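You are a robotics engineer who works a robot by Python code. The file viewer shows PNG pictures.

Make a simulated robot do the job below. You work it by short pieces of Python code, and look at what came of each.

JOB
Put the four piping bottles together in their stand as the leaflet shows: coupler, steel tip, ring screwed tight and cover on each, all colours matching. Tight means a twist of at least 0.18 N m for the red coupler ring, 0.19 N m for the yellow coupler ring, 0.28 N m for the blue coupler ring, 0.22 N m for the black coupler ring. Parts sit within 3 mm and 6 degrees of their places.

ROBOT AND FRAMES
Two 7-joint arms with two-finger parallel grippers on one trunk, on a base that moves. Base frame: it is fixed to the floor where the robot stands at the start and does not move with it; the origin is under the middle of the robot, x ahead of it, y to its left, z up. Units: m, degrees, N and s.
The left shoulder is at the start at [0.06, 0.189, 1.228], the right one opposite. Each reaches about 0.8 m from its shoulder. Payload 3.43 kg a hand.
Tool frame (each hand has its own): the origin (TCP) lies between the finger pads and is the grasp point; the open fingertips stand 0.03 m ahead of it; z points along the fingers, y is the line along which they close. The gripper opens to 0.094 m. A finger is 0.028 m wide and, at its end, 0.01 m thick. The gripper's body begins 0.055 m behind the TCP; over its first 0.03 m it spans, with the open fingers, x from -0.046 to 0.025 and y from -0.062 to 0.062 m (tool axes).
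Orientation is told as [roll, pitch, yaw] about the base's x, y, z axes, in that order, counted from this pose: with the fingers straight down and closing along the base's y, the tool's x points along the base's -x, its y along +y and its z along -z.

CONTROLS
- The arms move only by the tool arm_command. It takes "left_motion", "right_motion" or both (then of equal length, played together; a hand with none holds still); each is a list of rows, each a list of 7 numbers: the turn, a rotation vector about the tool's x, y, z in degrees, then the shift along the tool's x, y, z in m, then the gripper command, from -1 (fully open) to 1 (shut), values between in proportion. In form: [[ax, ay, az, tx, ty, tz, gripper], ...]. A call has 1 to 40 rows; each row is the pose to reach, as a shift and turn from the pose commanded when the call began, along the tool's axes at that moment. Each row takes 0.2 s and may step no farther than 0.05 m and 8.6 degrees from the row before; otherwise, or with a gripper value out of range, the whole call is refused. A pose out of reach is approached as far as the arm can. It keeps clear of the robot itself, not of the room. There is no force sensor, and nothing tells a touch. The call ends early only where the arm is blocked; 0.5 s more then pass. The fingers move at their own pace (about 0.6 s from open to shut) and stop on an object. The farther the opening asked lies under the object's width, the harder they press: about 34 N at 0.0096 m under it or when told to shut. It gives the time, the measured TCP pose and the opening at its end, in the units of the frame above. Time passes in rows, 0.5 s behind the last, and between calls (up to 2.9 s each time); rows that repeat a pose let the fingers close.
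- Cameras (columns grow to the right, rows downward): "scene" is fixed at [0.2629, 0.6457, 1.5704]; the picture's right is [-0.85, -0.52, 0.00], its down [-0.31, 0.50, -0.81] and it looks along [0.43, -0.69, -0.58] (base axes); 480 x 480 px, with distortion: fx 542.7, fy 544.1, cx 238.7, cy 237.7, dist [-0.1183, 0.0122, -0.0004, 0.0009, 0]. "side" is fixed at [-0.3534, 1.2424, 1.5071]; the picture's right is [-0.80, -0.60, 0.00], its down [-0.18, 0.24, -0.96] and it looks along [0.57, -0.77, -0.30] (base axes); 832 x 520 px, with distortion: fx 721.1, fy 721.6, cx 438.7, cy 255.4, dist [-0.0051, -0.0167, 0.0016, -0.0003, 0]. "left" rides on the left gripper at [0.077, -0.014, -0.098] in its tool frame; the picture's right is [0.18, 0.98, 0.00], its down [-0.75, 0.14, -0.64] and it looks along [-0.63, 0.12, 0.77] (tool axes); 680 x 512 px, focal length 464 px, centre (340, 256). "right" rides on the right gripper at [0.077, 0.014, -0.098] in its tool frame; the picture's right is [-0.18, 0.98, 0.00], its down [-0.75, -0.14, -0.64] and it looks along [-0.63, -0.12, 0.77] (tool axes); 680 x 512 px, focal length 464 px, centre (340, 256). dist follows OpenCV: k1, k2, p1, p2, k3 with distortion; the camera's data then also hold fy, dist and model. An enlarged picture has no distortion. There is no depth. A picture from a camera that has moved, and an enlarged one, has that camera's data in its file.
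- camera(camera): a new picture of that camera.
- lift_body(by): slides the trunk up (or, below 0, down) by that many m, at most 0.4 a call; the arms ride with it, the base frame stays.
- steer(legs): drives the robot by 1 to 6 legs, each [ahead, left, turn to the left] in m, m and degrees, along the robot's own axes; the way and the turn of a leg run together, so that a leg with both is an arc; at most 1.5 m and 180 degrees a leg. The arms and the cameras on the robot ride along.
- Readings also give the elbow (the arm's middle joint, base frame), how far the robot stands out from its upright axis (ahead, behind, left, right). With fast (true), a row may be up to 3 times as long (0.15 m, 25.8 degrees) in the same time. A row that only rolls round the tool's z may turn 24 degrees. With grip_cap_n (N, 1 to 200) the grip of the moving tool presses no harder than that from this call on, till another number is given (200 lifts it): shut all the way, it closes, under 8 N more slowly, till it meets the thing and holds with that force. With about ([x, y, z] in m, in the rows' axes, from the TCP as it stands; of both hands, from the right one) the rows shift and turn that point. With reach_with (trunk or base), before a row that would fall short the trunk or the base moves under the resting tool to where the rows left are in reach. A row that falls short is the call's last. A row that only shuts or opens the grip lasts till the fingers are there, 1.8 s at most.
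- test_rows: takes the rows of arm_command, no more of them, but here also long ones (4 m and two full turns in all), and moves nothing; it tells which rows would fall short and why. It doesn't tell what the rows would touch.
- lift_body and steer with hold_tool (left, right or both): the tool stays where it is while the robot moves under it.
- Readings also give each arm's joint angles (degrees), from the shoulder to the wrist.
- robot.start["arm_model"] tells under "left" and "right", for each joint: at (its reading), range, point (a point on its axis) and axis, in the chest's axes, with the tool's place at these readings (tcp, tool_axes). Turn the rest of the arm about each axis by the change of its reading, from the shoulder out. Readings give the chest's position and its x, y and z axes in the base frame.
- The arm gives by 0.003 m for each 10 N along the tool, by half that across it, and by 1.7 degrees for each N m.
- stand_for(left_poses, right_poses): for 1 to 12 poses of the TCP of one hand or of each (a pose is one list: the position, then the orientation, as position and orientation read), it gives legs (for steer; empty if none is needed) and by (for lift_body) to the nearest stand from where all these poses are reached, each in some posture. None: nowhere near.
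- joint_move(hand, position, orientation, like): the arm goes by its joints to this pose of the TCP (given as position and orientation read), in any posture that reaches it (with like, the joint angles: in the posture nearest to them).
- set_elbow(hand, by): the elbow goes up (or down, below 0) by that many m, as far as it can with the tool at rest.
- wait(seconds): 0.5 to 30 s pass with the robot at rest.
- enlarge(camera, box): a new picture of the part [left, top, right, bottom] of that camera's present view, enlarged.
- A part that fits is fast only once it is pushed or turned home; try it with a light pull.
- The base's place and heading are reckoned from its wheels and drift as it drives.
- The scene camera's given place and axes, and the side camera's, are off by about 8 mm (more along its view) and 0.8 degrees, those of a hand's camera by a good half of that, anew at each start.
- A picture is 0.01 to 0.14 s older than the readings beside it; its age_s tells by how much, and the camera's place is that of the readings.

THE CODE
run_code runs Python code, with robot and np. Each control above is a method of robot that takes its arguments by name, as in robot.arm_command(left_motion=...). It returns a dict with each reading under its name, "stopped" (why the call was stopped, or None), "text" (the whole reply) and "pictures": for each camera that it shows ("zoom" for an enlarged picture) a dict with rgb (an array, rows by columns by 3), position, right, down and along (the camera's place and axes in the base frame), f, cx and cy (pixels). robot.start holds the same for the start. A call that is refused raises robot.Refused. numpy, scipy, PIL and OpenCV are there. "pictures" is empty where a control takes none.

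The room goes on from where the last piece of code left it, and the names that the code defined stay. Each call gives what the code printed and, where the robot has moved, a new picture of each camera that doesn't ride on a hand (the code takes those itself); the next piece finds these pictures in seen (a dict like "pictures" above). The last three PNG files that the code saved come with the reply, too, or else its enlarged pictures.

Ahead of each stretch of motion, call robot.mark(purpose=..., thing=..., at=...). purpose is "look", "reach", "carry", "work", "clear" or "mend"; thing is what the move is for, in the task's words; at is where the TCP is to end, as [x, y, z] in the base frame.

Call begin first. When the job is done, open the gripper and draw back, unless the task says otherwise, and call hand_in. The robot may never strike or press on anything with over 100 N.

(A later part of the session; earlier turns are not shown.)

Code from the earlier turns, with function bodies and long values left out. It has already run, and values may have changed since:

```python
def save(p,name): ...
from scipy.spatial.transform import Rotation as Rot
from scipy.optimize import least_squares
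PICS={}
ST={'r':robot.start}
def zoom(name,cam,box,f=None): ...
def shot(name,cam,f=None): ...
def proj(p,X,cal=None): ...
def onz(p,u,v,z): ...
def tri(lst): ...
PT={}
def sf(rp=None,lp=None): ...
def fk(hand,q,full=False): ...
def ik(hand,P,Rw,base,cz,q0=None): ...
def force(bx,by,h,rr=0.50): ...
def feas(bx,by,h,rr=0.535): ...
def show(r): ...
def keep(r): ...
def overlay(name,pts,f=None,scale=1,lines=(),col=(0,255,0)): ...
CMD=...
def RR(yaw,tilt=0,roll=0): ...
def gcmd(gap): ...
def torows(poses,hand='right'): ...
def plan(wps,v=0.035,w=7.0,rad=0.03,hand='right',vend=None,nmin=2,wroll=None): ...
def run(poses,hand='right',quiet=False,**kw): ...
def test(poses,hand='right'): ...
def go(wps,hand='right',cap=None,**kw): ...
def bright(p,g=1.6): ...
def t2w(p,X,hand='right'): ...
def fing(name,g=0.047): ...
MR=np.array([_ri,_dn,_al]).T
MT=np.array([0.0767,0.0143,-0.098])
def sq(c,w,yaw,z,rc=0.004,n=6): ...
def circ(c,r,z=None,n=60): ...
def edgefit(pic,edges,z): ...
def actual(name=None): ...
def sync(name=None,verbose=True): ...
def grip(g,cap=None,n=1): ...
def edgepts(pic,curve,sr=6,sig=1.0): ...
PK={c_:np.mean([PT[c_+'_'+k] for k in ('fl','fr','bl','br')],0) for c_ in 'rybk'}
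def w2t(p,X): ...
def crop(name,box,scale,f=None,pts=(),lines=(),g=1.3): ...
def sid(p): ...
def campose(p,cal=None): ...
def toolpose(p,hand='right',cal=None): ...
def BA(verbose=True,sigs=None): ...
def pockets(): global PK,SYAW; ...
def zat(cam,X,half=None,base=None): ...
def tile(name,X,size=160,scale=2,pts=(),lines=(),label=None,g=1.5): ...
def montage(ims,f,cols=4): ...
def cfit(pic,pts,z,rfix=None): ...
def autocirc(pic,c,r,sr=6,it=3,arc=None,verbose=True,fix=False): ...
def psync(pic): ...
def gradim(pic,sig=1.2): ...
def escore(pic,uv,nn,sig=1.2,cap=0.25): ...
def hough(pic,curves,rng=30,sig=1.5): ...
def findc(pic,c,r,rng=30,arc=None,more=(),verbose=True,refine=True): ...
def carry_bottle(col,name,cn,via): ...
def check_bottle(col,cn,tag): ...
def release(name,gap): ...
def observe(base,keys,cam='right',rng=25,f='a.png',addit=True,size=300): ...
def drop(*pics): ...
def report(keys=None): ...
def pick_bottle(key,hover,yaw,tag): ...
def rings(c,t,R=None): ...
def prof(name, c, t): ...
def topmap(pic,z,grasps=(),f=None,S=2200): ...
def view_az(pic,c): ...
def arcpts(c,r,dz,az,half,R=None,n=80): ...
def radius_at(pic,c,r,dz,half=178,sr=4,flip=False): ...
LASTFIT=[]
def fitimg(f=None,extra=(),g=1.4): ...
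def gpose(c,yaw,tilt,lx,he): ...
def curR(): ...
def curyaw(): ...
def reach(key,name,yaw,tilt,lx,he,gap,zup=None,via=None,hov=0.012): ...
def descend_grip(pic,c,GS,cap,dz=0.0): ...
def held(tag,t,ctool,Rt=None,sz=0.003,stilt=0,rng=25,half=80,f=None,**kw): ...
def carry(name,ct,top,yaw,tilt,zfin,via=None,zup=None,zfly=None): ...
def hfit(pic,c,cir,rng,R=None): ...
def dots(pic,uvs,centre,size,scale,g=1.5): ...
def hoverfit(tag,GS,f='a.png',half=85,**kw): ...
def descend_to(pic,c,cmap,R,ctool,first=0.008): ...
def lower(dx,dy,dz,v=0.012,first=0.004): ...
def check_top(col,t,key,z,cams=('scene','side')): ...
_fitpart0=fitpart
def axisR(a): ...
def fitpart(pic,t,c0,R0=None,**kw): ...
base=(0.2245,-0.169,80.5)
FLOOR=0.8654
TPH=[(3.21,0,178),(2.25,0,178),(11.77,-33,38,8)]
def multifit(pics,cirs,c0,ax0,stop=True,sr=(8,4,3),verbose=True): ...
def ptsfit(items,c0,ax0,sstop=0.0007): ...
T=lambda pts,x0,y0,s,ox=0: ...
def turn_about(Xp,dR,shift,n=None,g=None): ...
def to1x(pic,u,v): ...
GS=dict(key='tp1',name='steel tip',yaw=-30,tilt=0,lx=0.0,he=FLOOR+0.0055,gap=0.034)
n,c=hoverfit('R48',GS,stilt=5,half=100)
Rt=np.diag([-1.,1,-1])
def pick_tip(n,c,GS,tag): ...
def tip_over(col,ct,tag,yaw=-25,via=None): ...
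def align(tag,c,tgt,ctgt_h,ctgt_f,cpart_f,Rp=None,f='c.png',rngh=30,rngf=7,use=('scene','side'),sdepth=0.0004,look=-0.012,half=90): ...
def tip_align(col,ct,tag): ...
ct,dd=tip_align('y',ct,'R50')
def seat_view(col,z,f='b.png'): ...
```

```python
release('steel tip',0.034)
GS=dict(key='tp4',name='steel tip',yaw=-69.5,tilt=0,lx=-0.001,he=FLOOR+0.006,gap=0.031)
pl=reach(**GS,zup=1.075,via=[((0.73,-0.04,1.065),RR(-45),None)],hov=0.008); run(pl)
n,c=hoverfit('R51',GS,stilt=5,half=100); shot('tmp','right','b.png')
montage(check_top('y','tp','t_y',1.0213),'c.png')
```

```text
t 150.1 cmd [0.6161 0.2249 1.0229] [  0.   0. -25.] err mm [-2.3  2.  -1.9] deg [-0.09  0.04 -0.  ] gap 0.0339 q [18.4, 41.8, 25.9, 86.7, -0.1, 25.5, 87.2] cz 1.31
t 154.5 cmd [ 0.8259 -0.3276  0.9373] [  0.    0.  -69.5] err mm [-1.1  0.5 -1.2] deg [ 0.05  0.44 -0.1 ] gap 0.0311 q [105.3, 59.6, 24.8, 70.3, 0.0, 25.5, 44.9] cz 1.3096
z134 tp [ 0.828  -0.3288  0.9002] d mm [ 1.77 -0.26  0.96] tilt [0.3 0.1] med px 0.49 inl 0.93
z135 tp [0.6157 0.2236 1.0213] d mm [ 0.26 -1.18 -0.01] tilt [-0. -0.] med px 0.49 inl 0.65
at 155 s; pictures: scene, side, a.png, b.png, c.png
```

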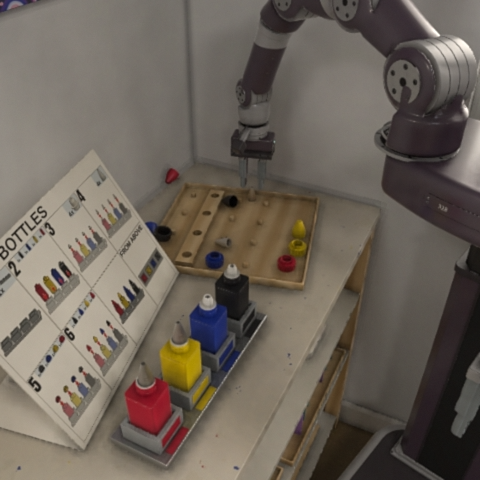

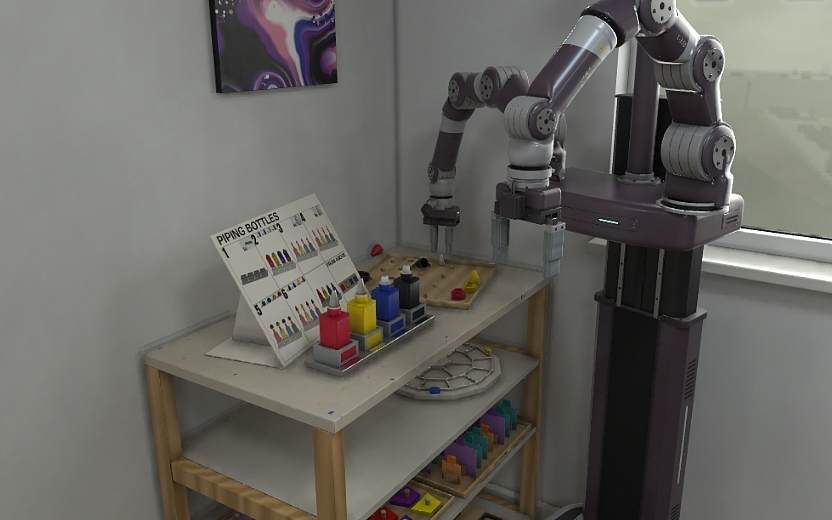

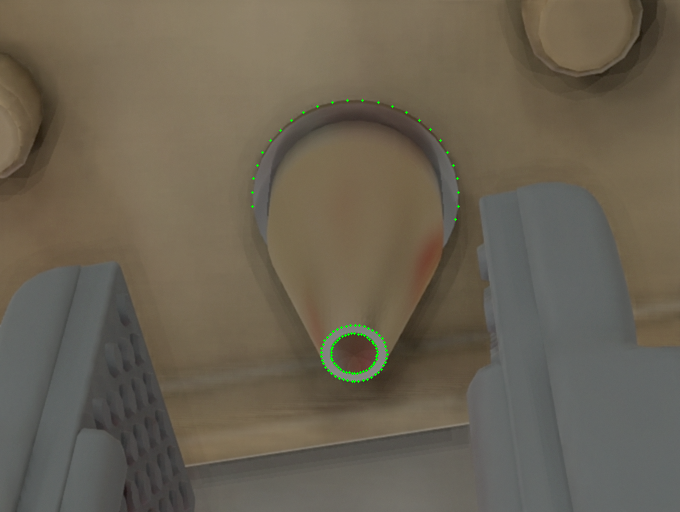

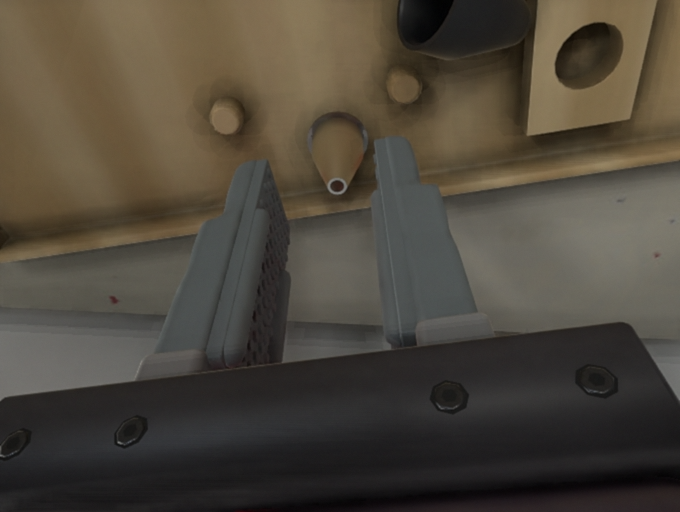

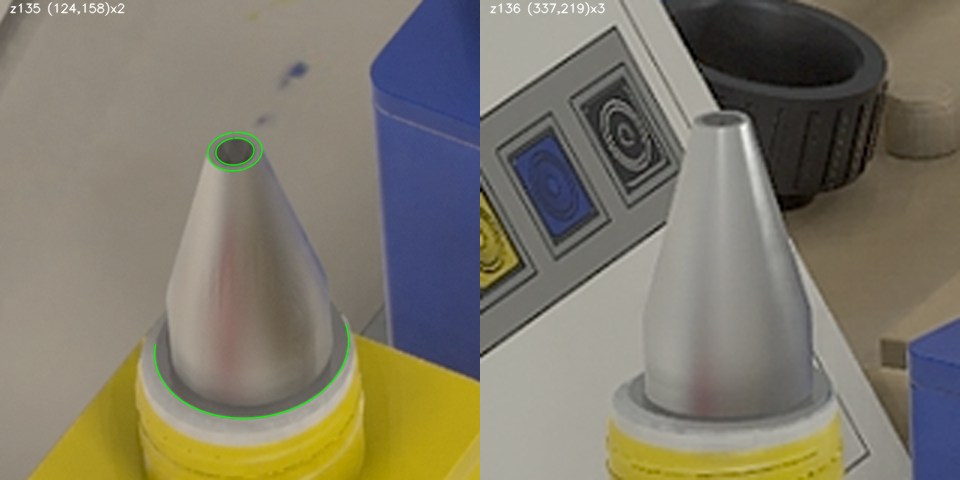

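```python
def tip_over(col,ct,tag,yaw=-25,via=None):
    cr=PT['c_'+col]
    run(carry('steel tip',ct,[cr[0],cr[1],1.0017+0.006+0.0336],yaw,0,1.0213,via=via or [((0.71,cr[1]-0.16,1.07),RR((yaw+curyaw())/2),None)],zfly=1.065))
    return tip_align(col,ct,tag)
c2=c+(c-campose(PICS[n])[1])/np.linalg.norm(c-campose(PICS[n])[1])*0.0006
ct=pick_tip(n,c2,GS,'R52')
ct,dd=tip_over('b',ct,'R53',-30)
```

```text
move mm [  2.39  -1.34 -34.87]
t 155.8 cmd [ 0.8259 -0.3276  0.9014] [  0.    0.  -69.5] err mm [ 0.1 -0.7  3.1] deg [ 0.16 -0.15 -0.2 ] gap 0.0309 q [105.3, 66.0, 24.0, 65.3, 0.4, 24.7, 44.4] cz 1.3102
z137 tp [ 0.8265 -0.3281  0.9012] d mm [-0.05  1.56 -1.8 ] tilt [-0.6 -0. ] med px 0.5 inl 0.93
in tool mm [0.47 0.49 4.31]
Traceback (most recent call last):
  File "code92", line 7, in <module>
    ct=pick_tip(n,c2,GS,'R52')
  File "code88", line 6, in pick_tip
    assert abs(ct[1])<0.003 and 0.0002<ct[2]<0.0042,ct
           ^^^^^^^^^^^^^^^^^^^^^^^^^^^^^^^^^^^^^^^^
AssertionError: [0.0005 0.0005 0.0043]
at 156 s; pictures: scene, side, a.png
```

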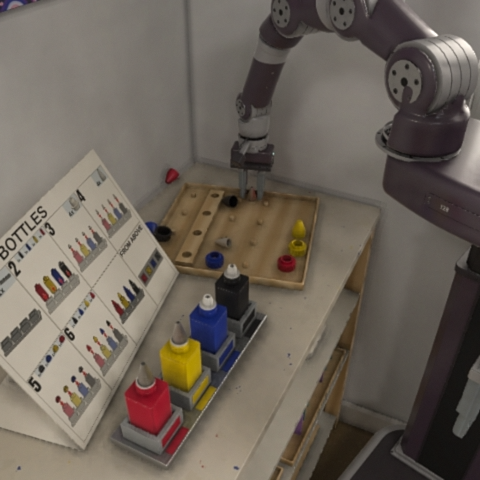

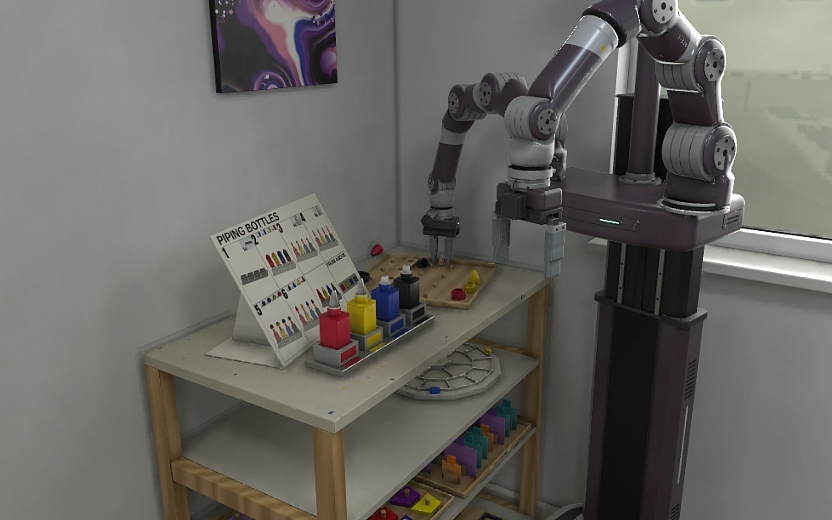

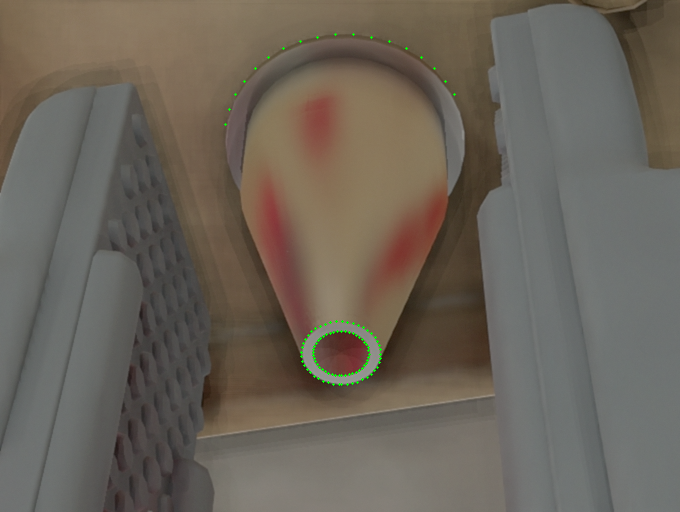

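```python
zoom('r52w','right',[300,50,500,200]); save(bright(PICS['r52w'],1.4),'a.png')
n1=zat('scene',PT['tp4']); n2=zat('side',PT['tp4']); montage([tile(n1,PT['tp4']-[0,0,.018],240,2.5),tile(n2,PT['tp4']-[0,0,.018],200,3)],'b.png')
print(toolpose('R52')[0],ST['r']['right_position'],CMD['right'][0])
print('peg in tool',w2t('R51',onz('R51',404,88,0.8734+0.001))*1000,'tip',w2t('R51',c)*1000)
```

```text
[ 0.8262 -0.3287  0.9055] [0.826, -0.3283, 0.9045] [ 0.8259 -0.3276  0.9014]
peg in tool [15.4654 28.8739 62.2747] tip [-2.9396  1.9768 36.4512]
at 156 s; pictures: a.png, b.png
```

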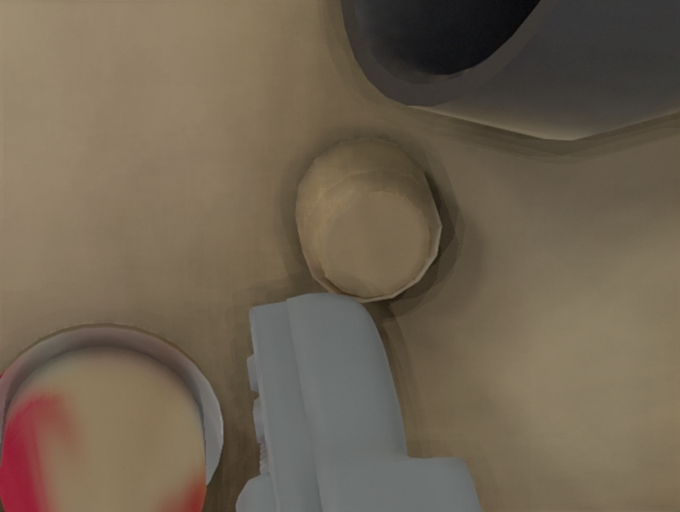

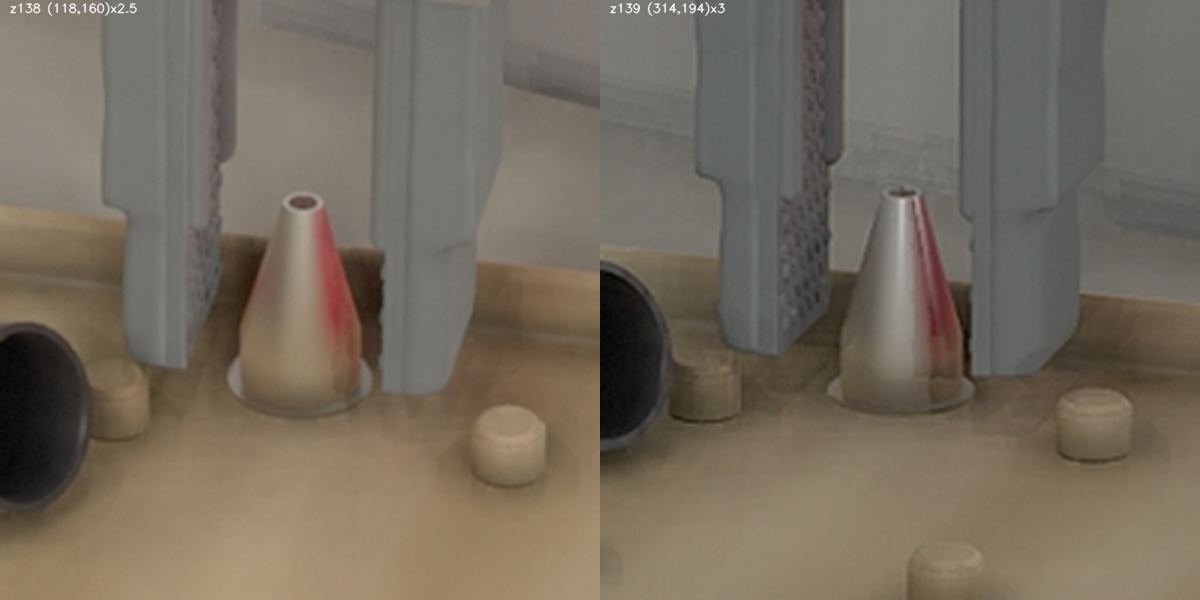

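```python
P,R,g=CMD['right']; fw=-R[:,0]*0.001
robot.mark(purpose='mend',thing='steel tip',at=[float(v) for v in P+fw])
run([(P+[0,0,0.0035],R,g),(P+[0,0,0.004]+fw,R,gcmd(0.0235)),(P+[0,0,0.004]+fw,R,gcmd(0.0235)),(P+[0,0,0.002]+fw,R,gcmd(0.0235)),(P+fw+[0,0,0.0005],R,gcmd(0.0235))])
n,c,ct=held('R52b','tp',[0.001,0,0.003],Rt,f='a.png',stilt=3,half=100,sz=0.002,cir=[(3.21,0,178),(2.25,0,178),(11.77,-33,50,10)])
assert abs(ct[1])<0.003 and -0.0005<ct[2]<0.0035,ct
grip(1.0,cap=15); assert 0.017<ST['r']['right_finger_gap']<0.021
n,c,ct=held('R52g','tp',ct*[1,0,1]+[0,0,0.0005],Rt,stilt=3,half=100,sz=0.0005,cir=TPH)
ct,dd=tip_over('b',ct,'R53',-30)
```

```text
t 157.3 cmd [ 0.8263 -0.3285  0.9019] [  0.    0.  -69.5] err mm [ 0.8 -1.2  0.7] deg [-0.07  0.19  0.  ] gap 0.0234 q [105.2, 66.2, 24.0, 65.2, -0.2, 24.6, 45.0] cz 1.3106
z140 tp [ 0.8284 -0.3284  0.8995] d mm [-0.53 -1.18  0.56] tilt [-0.5 -0.1] med px 0.49 inl 0.97
in tool mm [ 0.08 -0.91  2.44]
t 158.0 cmd [ 0.8263 -0.3285  0.9019] [  0.    0.  -69.5] err mm [ 1.4 -0.5  0.9] deg [-0.11  0.28 -0.  ] gap 0.0188 q [105.3, 66.4, 23.9, 65.0, -0.4, 24.9, 45.1] cz 1.3106
z141 tp [ 0.8282 -0.3285  0.9004] d mm [0.92 0.34 0.57] tilt [0.1 2.2] med px 0.72 inl 0.76
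in tool mm [0.07 0.98 2.37]
t 161.9 cmd [0.6239 0.1388 1.0437] [  0.   0. -30.] err mm [ 1.9 -0.5 -0.2] deg [-0.16  0.32 -0.1 ] gap 0.0188 q [27.0, 27.7, 33.6, 100.7, 0.5, 18.1, 83.1] cz 1.3116
z142 tp [0.6265 0.1394 1.0423] d mm [-0.13  0.08  0.11] tilt [-0.9  0.6] med px 0.77 inl 0.67
in tool mm [0.22 0.98 2.26]
[0.0179 0.0187 0.9997]
hand only: part-target mm [ 2.08  0.09 40.59]
joint:     part-target mm [ 1.44  0.04 41.39] target [0.6239 0.1398 1.0014] stop [-1.06  0.38  0.41 -0.13] res [ 3.6 -0.1  2.8 -2.2 -4.4  2.4  2.4  1.5 -1.2 -2.2]
mouth - coupler top [ 0.84 -0.59  7.8 ]
at 162 s; pictures: scene, side, a.png, c.png
```

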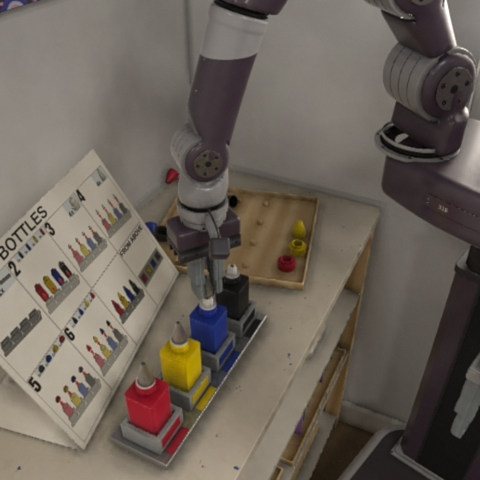

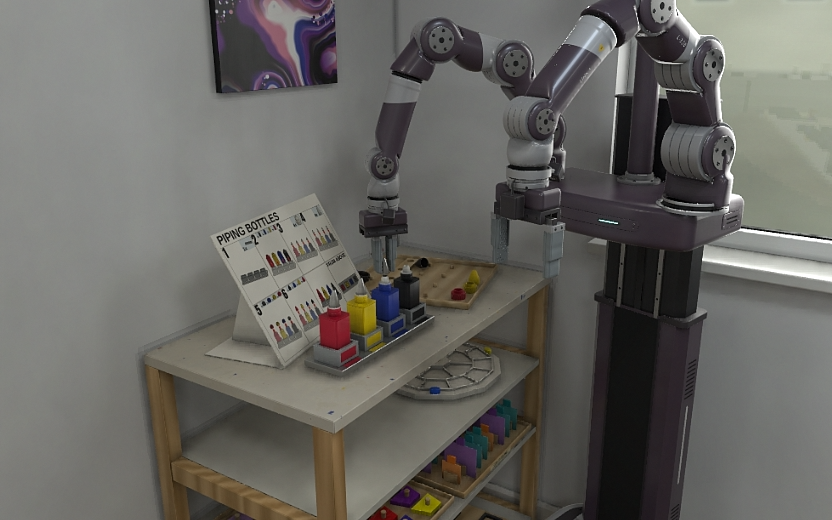

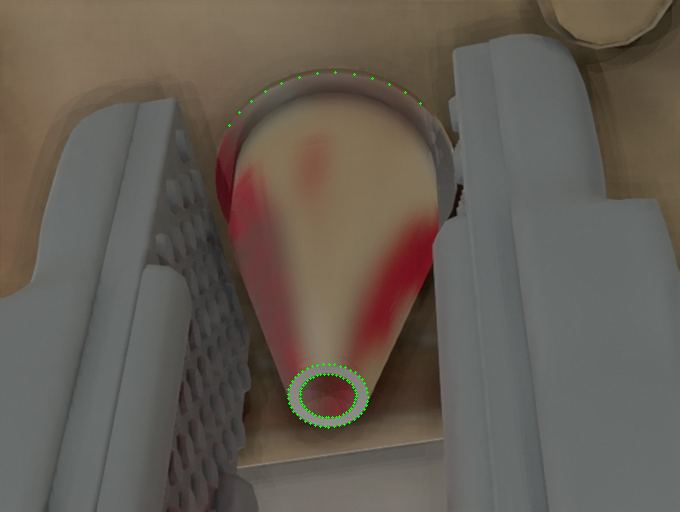

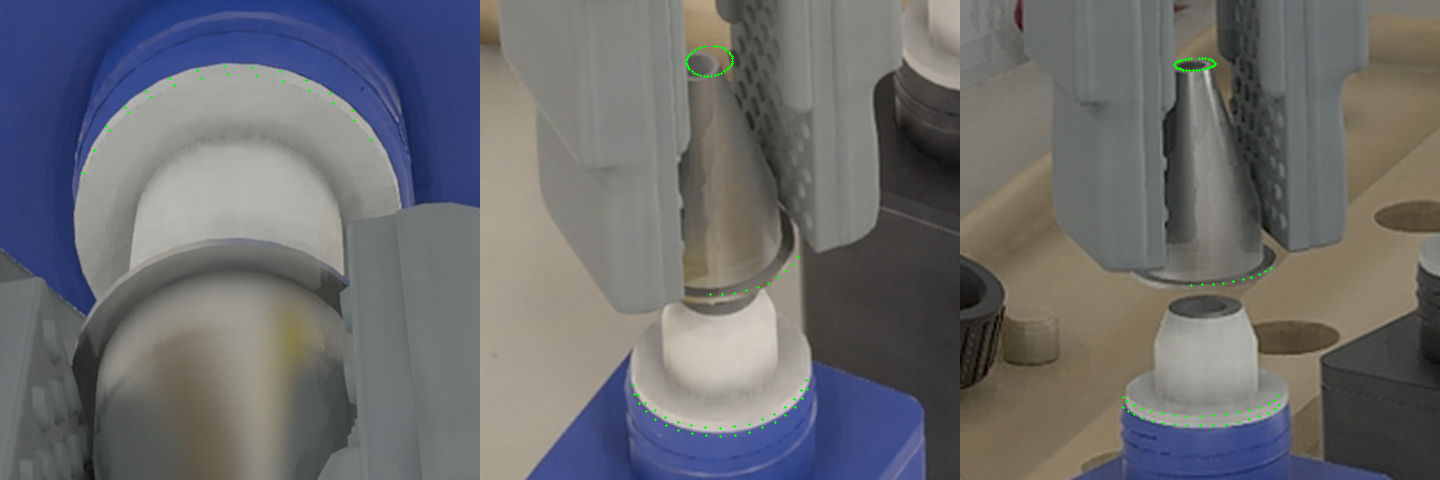

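```python
lower(-0.00125,0.00055,0.0217,v=0.006,first=0.003)
seat_view('b',1.0213)
Xl=np.array([0.785,-0.135,0.875]); 
montage([tile('m_s1',Xl,110,5),tile('m_s3',Xl,110,5)],'a.png')
```

```text
t 163.5 cmd [0.6227 0.1394 1.022 ] [  0.   0. -30.] err mm [ 1.  -0.9  1.5] deg [-0.12  0.19 -0.1 ] gap 0.0188 q [26.7, 30.9, 34.8, 98.9, 0.5, 15.5, 83.4] cz 1.3104
at 164 s; pictures: scene, side, b.png, a.png
```

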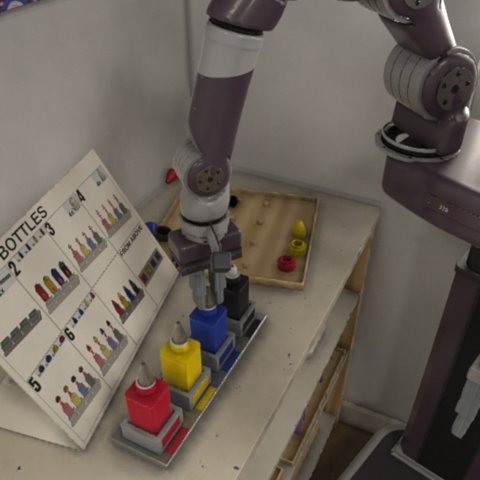

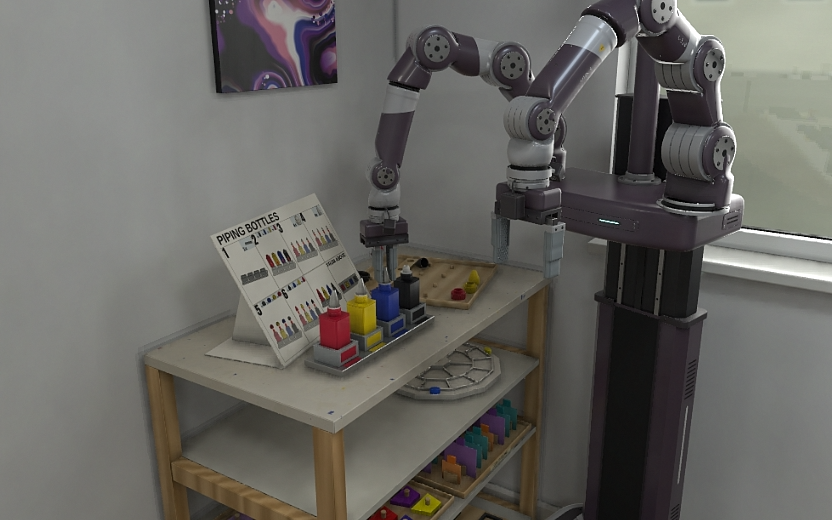

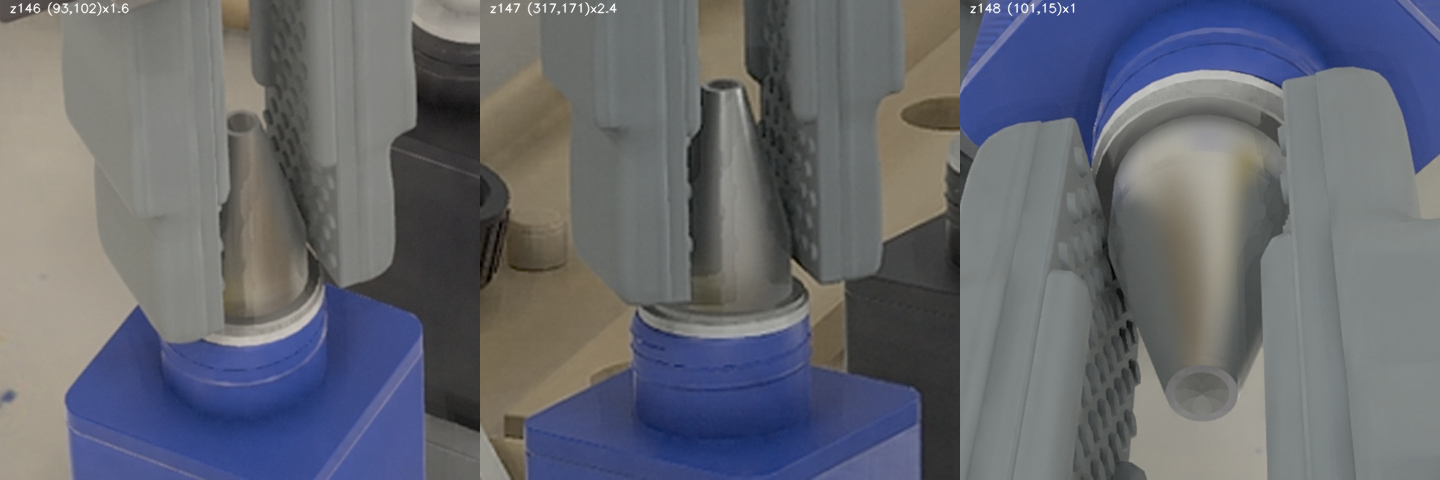

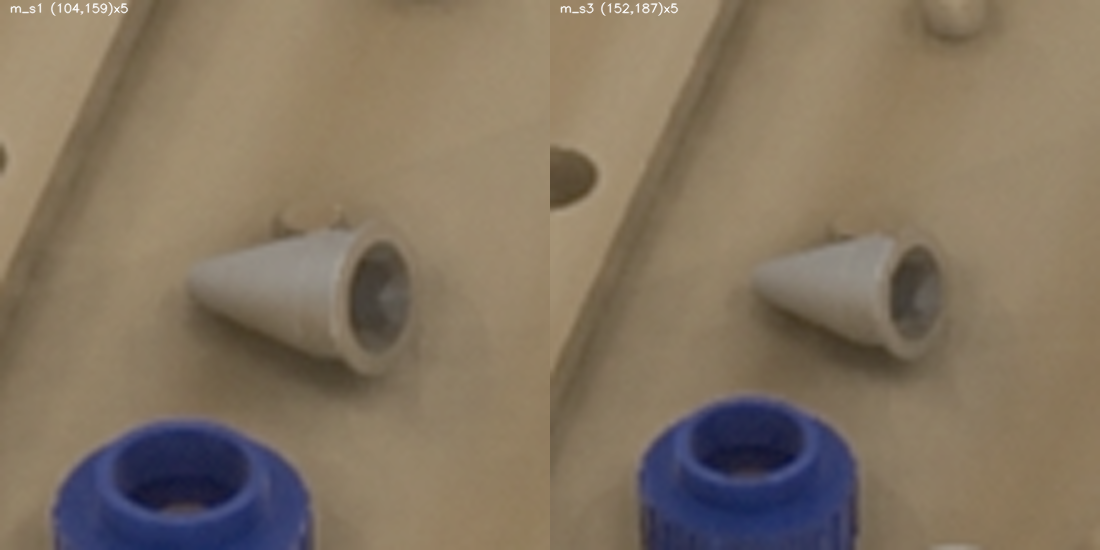

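```python
M=onz('m_s1',179.6,218.6,FLOOR+0.0114); E=onz('m_s1',142.4,216,FLOOR+0.0031); a=(E-M); print(M,E,np.linalg.norm(a),np.degrees(np.arctan2(a[1],a[0])))
print('peg',onz('m_s1',104+310/5,159+217/5,0.8734))
cz=1.31
for tl in (-10,-20,-30):
    R=RR(10,tl); Pg=M+[0.01,0,0]-R@[0,0,0.027]; print(tl,ik('right',Pg,R,base,cz))
for yaw in (6,40,96,115,130):
  for tl in (70,85):
    R=RR(yaw,tl); Pg=np.r_[PT['c_k'][:2],1.0]-R@[0.01,0,0.027]
    sols=[ik('right',Pg,R,base,cz,np.array([q1,30,50,100,q5,-60,q7])) for q1,q5,q7 in ((80,0,0),(80,80,0),(80,-80,0),(0,80,0),(0,-80,0))]
    sols=[s for s in sols if s[1]<1]; print(yaw,tl,[s[0].round(0) for s in sols[:1]])
```

```text
[ 0.7678 -0.1369  0.8768] [ 0.8001 -0.1336  0.8685] 0.0335162364414262 5.838118324677888
peg [ 0.7909 -0.1528  0.8734]
-10 (array([78.7328, 58.8613, 31.2521, 75.0157, -3.5541, 24.8423, -4.8729]), np.float64(1.0515766897007971e-05))
-20 (array([77.9991, 67.1285, 24.4661, 66.7209, -3.9494, 41.6264, -4.075 ]), np.float64(7.504759885644408e-06))
-30 (array([ 77.4269,  90.5725, -12.3276,  76.0585,  -4.2807,  55.    ,  -3.5529]), np.float64(2.0281507997659145))
6 70 [array([-10.,  44.,  61.,  99.,  76., -74.,  25.])]
6 85 [array([-15.,  57.,  62.,  86.,  87., -86.,  24.])]
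40 70 [array([  30.,   41.,   80.,   98.,   11., -108.,    7.])]
40 85 []
96 70 [array([ 84.,  51.,  46.,  99., -94., -68., -17.])]
96 85 [array([  88.,   60.,   50.,   84., -102.,  -82.,  -14.])]
115 70 [array([  80.,   58.,   31.,   96., -112.,  -68.,   -5.])]
115 85 [array([  82.,   64.,   42.,   76., -117.,  -84.,   -2.])]
130 70 [array([  75.,   72.,    7.,  100., -125.,  -71.,    1.])]
130 85 [array([  77.,   69.,   35.,   68., -127.,  -89.,    6.])]
at 164 s; pictures: none, as the robot has not moved
```

```python
release('steel tip',0.034)
R=RR(6,-18); Pg=M+[0.0166,0.0017,0]-R@[0,0,0.027]; Ph=Pg+[0,0,0.035]
robot.mark(purpose='mend',thing='steel tip',at=[float(v) for v in Pg])
P=CMD['right'][0]
pl=plan([((P[0],P[1],1.075),None,None),((0.72,-0.02,1.06),RR(-10,-6),None),(Ph+[0,0,0.035],R,gcmd(0.032)),(Ph,None,None)],v=0.04,rad=0.04); test(pl); run(pl)
actual('R54'); shot('tmp','right','a.png'); nh=zat('right',(M+E)/2,90,'R54'); save(bright(PICS[nh],1.3),'b.png')
n1=zat('scene',M); n2=zat('side',M)
montage(check_top('b','tp','t_b',1.0213)+[tile(n1,(M+E)/2,160,3),tile(n2,(M+E)/2,160,3)],'c.png')
```

```text
t 164.1 cmd [0.6227 0.1394 1.022 ] [  0.   0. -30.] err mm [ 1.4 -0.2 -0.3] deg [-0.21  0.24 -0.1 ] gap 0.0341 q [26.8, 31.1, 34.9, 98.9, 0.4, 15.2, 83.4] cz 1.3105
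every row is in reach
t 167.3 cmd [ 0.7927 -0.1343  0.9375] [ 0. 18.  6.] err mm [ 1.6 -0.9 -1.4] deg [ 0.11 -0.09  0.07] gap 0.0321 q [78.9, 59.0, 27.3, 70.5, -1.9, 41.1, -2.8] cz 1.3108
z152 tp [0.6243 0.1383 1.0213] d mm [ 0.48 -2.17 -0.  ] tilt [-0.  0.] med px 0.55 inl 0.61
at 167 s; pictures: scene, side, a.png, b.png, c.png
```

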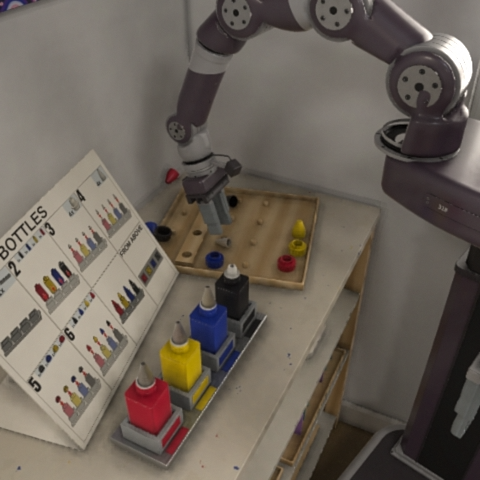

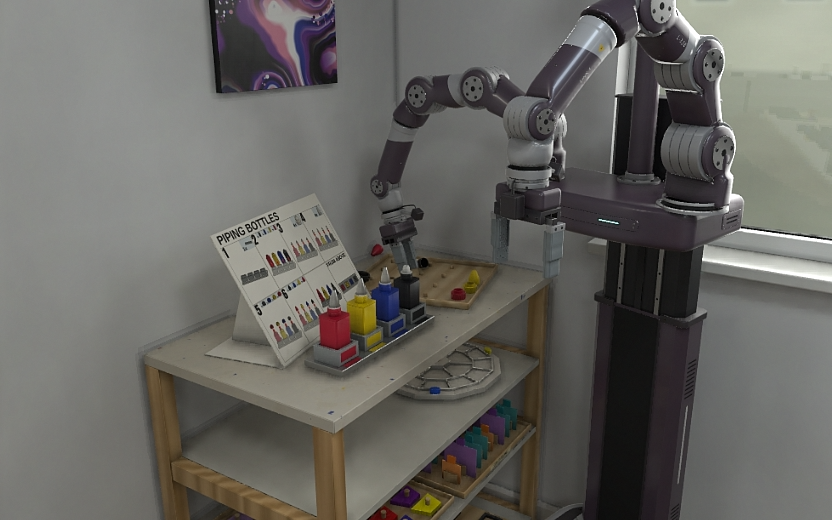

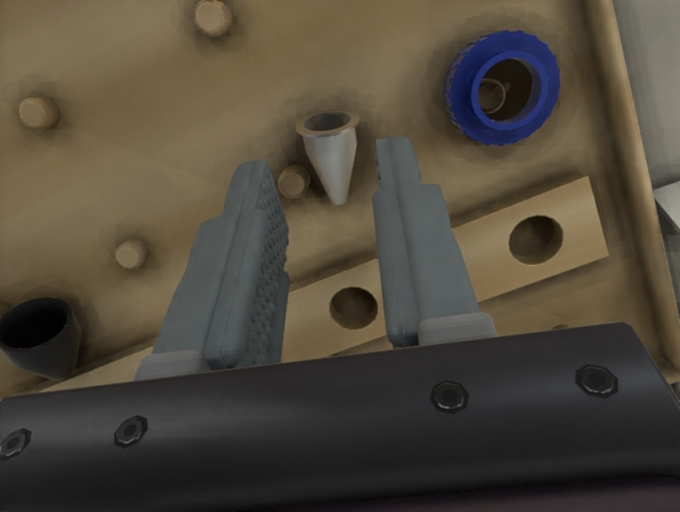

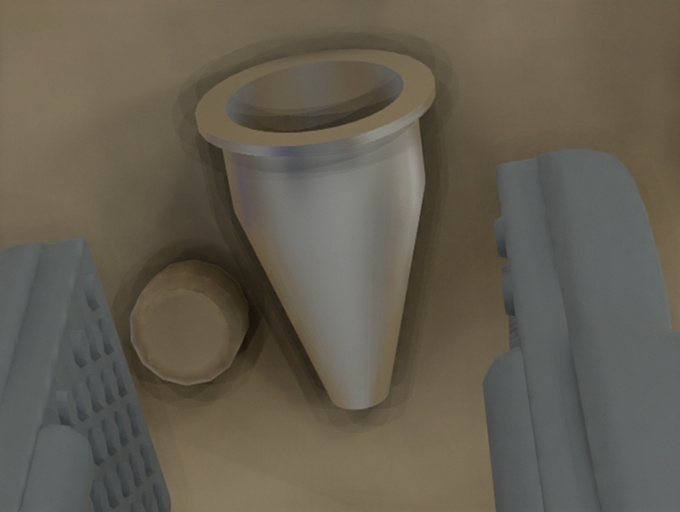

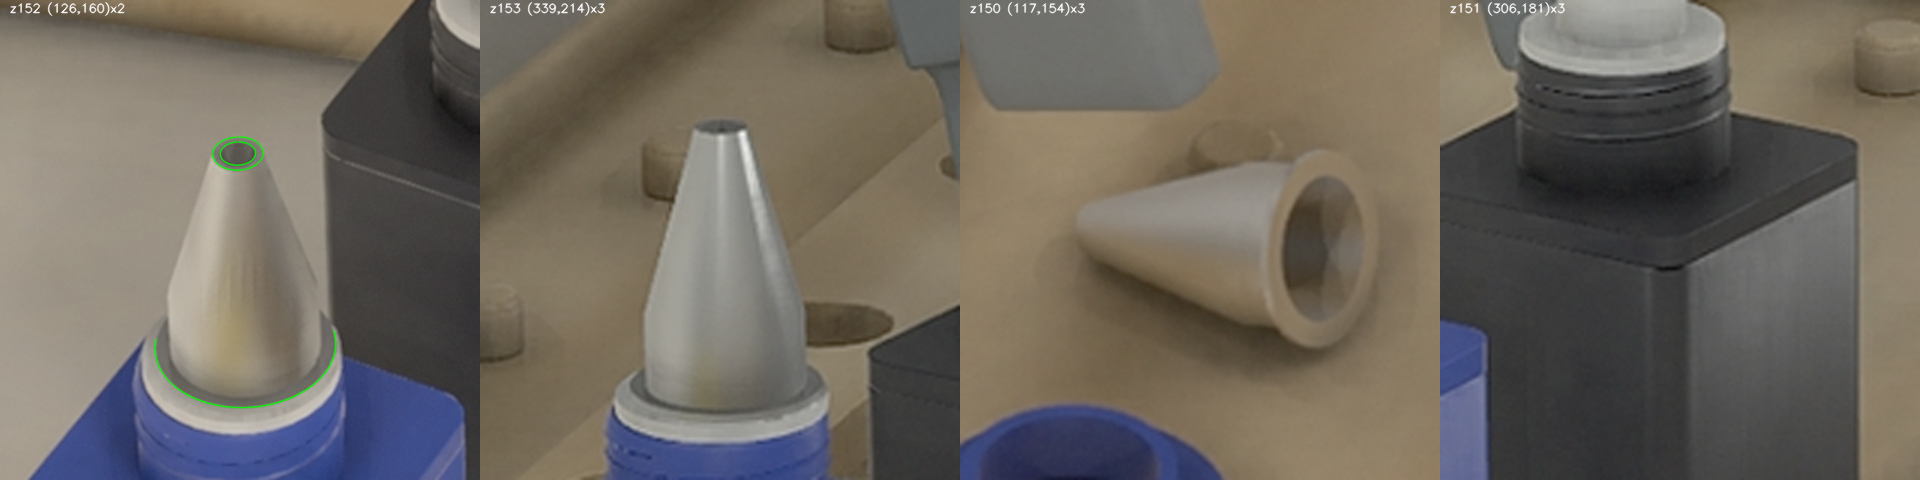

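```python
items=[(nh,11.8,-33.8,[(196,112),(436,84),(310,52),(370,50),(235,72),(240,143),(300,148),(370,133),(420,106)]),(nh,8.8,-33.8,[(226,105),(403,84),(310,63),(300,132),(370,115),(250,80)]),
 (n1,11.8,-33.8,T([(1322,151),(1378,235),(1315,348),(1269,262),(1290,175),(1360,180),(1358,318),(1283,322)],117,154,3,960)),(n1,3.21,0,T([(1077,222),(1083,206),(1082,240)],117,154,3,960)),(nh,3.21,0,[(358,409),(338,404),(380,403)])]
c,Rp,so=ptsfit(items,E,(E-M))
ax=Rp[:,2]; Mo=c-ax*0.0338; print('mouth',Mo,'yaw',np.degrees(np.arctan2(ax[1],ax[0])),'slope',np.degrees(np.arcsin(ax[2])))
overlay(nh,[],'a.png',lines=rings(c-so,'tp',Rp))
TRAY=dict(c=np.array([0.7856,-0.196]),yaw=20.5)
print('pegs',[(onz('R54',u,v,0.8734-so[2])+so).round(4) for u,v in [(292,183),(210,17),(34,112),(129,255)]])
def handpts(gap):
    P=[]
    for s in (1,-1):
        for x in (-.014,0,.014):
            for z in (.0315,.02,.01): P+=[(x,s*gap/2,z),(x,s*(gap/2+.01),z)]
            for z in (.008,-.01,-.03,-.055): P+=[(x,s*gap/2,z),(x,s*(gap/2+.017),z)]
    nf=len(P); w=max(0.048,gap/2+0.017)
    for z in (-.055,-.07,-.085,-.11):
        for y in np.linspace(-w,w,7): P+=[(.025,y,z),(-.025,y,z),(0,y,z)]
        for y in (-.02,0,.02): P+=[(-.046,y,z)]
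    for z,r in ((-.125,.043),(-.15,.043),(-.18,.048),(-.205,.052),(-.24,.04)):
        for a in np.arange(0,6.28,.52): P.append((r*np.cos(a),r*np.sin(a),z))
    for d in np.array(np.meshgrid([-1,1],[-1,1],[-1,1])).T.reshape(-1,3): P.append(tuple(MT+MR@(np.array([0,0,-.0175])+d*.0175)))
    P+=[(.105,.02,-.14),(.07,.01,-.145),(.055,.01,-.12)]
    return np.array(P),nf
LEAF=np.array([[0.685,0.377,0.86],[0.803,-0.018,0.86],[0.945,0.027,1.126],[0.827,0.422,1.126]])
def clear(P,R,gap,skip=(),extra=None):
    Q,nf=handpts(gap); X=Q@R.T+P; out={}
    if extra is not None: X=np.r_[X,np.array(extra)@R.T+P]
    edge=0.494-0.082*X[:,1]; dx=np.maximum(edge-X[:,0],0); dz=X[:,2]-0.860; out['table']=np.where(dx>0,np.hypot(dx,np.maximum(dz,0)),dz).min()
    out['backwall']=(1.062-0.098*(X[:,1]+0.30)-X[:,0]).min(); out['sidewall']=(X[:,1]-(-0.50+0.082*(X[:,0]-0.54))).min()
    for k in 'rybk':
        if k in skip: continue
        r=np.linalg.norm(X[:,:2]-PK[k][:2],axis=1)
        out[k]=min(np.hypot(np.maximum(r-rr,0),np.maximum(X[:,2]-zz,0)).min() for rr,zz in ((0.045,0.909),(0.031,0.971),(0.019,1.008),(0.008,1.033)))
    u=LEAF[1]-LEAF[0]; v=LEAF[3]-LEAF[0]; s=np.clip((X-LEAF[0])@u/(u@u),0,1); t=np.clip((X-LEAF[0])@v/(v@v),0,1)
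    out['leaflet']=np.linalg.norm(X-LEAF[0]-s[:,None]*u-t[:,None]*v,axis=1).min()
    y=np.radians(TRAY['yaw']); L=(X[nf:,:2]-TRAY['c'])@np.array([[np.cos(y),-np.sin(y)],[np.sin(y),np.cos(y)]])
    out['trayparts']=np.sqrt((np.maximum(abs(L)-[0.172,0.162],0)**2).sum(1)+np.maximum(X[nf:,2]-0.902,0)**2).min()
    return out
def checkpath(poses,skip=(),extra=None,show=0.04):
    best={}
    for i,(P,R,g) in enumerate(poses):
        for k,v in clear(P,R,(1-g)/2*0.094 if g<0.99 else 0.025,skip,extra).items():
            if k not in best or v<best[k][0]: best[k]=(v,i)
    print('clear mm',{k:(round(v*1000),i) for k,(v,i) in best.items() if v<show},'rows',len(poses))
def jpath(poses,q0=None,every=2):
    q=np.array(q0 if q0 is not None else ST['r']['right_joint angles'],float); cz=ST['r']['chest position'][2]
    for i,(P,R,g) in enumerate(poses):
        q1,e=ik('right',P,R,base,cz,q)
        if i%every==0 or e>1 or i==len(poses)-1 or abs(q1-q).max()>22: print(i,q1.round(0),'step',round(abs(q1-q).max()),'ERR %.1f'%e if e>1 else '')
        q=q1
    return q
```

```text
c [ 0.7999 -0.1348  0.8685] axis [ 0.9623  0.0442 -0.2684] stop [ 0.06 -0.45  0.25] rms 1.09
mouth [ 0.7673 -0.1363  0.8775] yaw 2.6298560136297815 slope -15.568278185467356
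pegs [array([ 0.7903, -0.1527,  0.8734]), array([ 0.7298, -0.1747,  0.8734]), array([ 0.7565, -0.249 ,  0.8734]), array([ 0.8172, -0.2267,  0.8734])]
at 167 s; pictures: a.png
```

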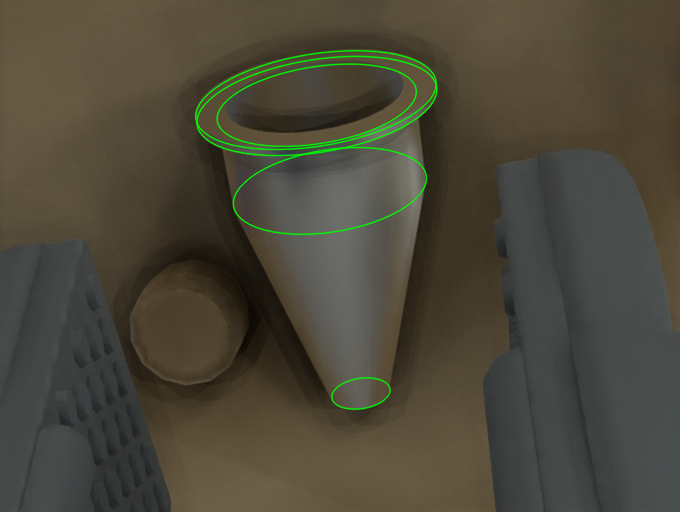

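```python
yw=np.degrees(np.arctan2(ax[1],ax[0])); R=RR(yw,-10); ah=np.array([np.cos(np.radians(yw)),np.sin(np.radians(yw)),0])
corner=Mo+ah*0.010; corner[2]=FLOOR+0.003; Pg=corner-R@np.array([-0.014,0,0.0315])
Pa,Ra=toolpose(nh); CMD['right'][0]=Pa+so; print(Pg, R.T@(Mo-Pg)*1000)
robot.mark(purpose='mend',thing='steel tip',at=[float(v) for v in Pg-ah*0.024])
go([(Pg+[0,0,0.02],R,gcmd(0.032)),(Pg,None,None)],v=0.014,rad=0.005)
actual('R55'); nh=zat('right',Mo+ax*0.012,100,'R55')
cirL=[(11.8,-33.8,178),(8.8,-33.8,178)]
def fitlying(pic,c0,ax0,cir,rng=30,sz=0.001,stilt=3):
    # circles given whole; the part's axis may lie any way
    R0=axisR(ax0); c=_fitpart0(pic,'tp',c0,R0,rng=rng,sz=sz,stilt=stilt,cir=cir); Rr=Rot.from_rotvec([*LASTFIT[2],0]).as_matrix()@R0; return c,Rr
c1,R1=fitlying(nh,c,ax,cirL,stilt=0.01); fitimg('a.png',rings(c1,'tp',R1)[:2]); M1=c1-R1[:,2]*0.0338; print('mouth in tool',w2t(nh,M1)*1000)
```

```text
[ 0.769  -0.1362  0.9019] [-2.5657  0.     24.2408]
t 168.9 cmd [ 0.769  -0.1362  0.9019] [-0.  10.   2.6] err mm [-1.9 -1.6  0.1] deg [0.09 0.2  0.35] gap 0.0321 q [79.7, 56.3, 34.8, 76.4, -0.8, 22.6, -1.4] cz 1.3108
z154 tp [ 0.8    -0.1348  0.8668] d mm [ 0.1   0.02 -1.64] tilt [ 0. -0.] med px 0.26 inl 0.95
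mouth in tool [-4.0952  0.2366 24.9409]
at 169 s; pictures: scene, side, a.png
```

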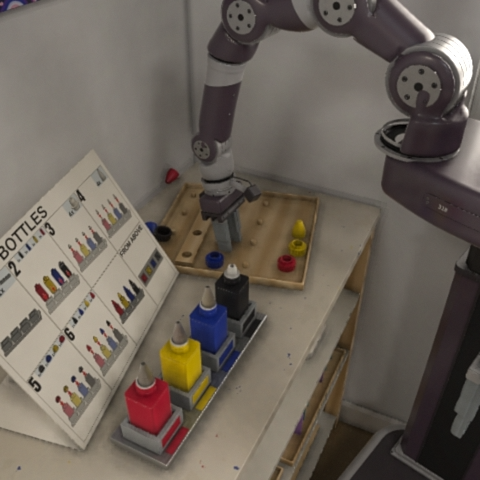

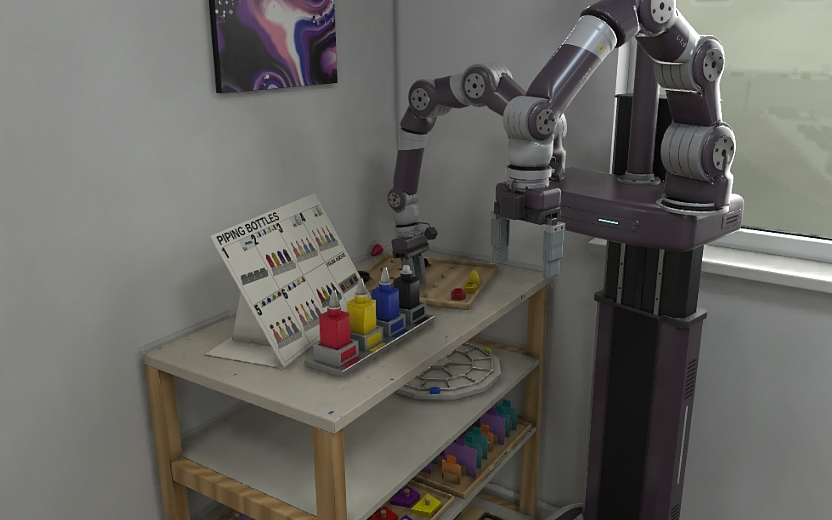

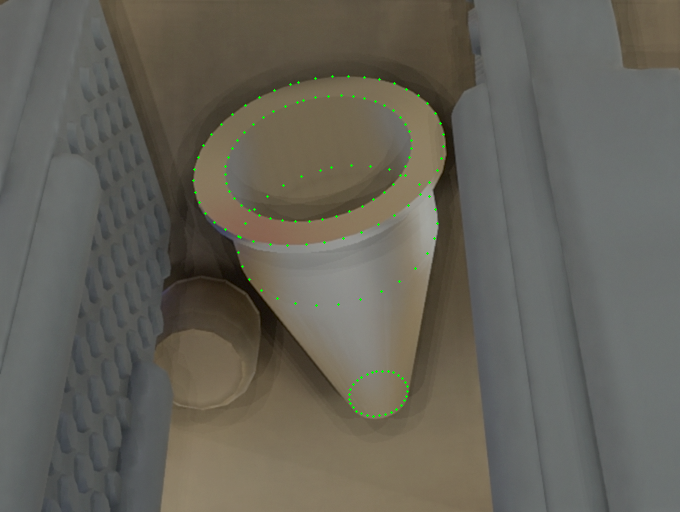

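```python
grip(1.0,cap=8); print(ST['r']['right_finger_gap'])
assert 0.020<ST['r']['right_finger_gap']<0.0245
P,R,g=CMD['right']; P2=P-ah*0.024+[0,0,0.0003]
rows=[(P+(P2-P)*s+[0,0,0.0012*np.sin(np.pi*s)],R,g) for s in (0.12,0.4,0.7,0.92,1.0)]
run(rows+[(P2,R,g),(P2,R,gcmd(0.033))])
actual('R56'); c0=t2w('R56',w2t(nh,c1)); nh=zat('right',c0-ax*0.02,100,'R56')
c1,R1=fitlying(nh,c0,ax,cirL,stilt=6); fitimg('a.png',rings(c1,'tp',R1)[:2]); M1=c1-R1[:,2]*0.0338; print('mouth in tool',w2t(nh,M1)*1000,M1,R1[:,2])
shot('tmp','right','b.png');None
```

```text
t 169.9 cmd [ 0.769  -0.1362  0.9019] [-0.  10.   2.6] err mm [-1.6 -1.8  0.1] deg [-0.02  0.4   0.37] gap 0.023 q [79.7, 56.4, 34.7, 76.3, -1.0, 22.9, -1.1] cz 1.3108
0.023
t 171.6 cmd [ 0.7451 -0.1373  0.9022] [-0.  10.   2.6] err mm [ 0.  -0.1  1.4] deg [-0.01  0.2   0.17] gap 0.0328 q [79.8, 53.4, 37.6, 80.5, -0.9, 18.6, -1.2] cz 1.3108
z155 tp [ 0.7744 -0.1331  0.8685] d mm [-2.8   1.91 -0.15] tilt [-3.   0.4] med px 1.38 inl 0.43
mouth in tool [-1.396   2.7251 25.3141] [ 0.742  -0.1341  0.8779] [ 0.9604  0.0298 -0.277 ]
at 172 s; pictures: scene, side, a.png, b.png
```

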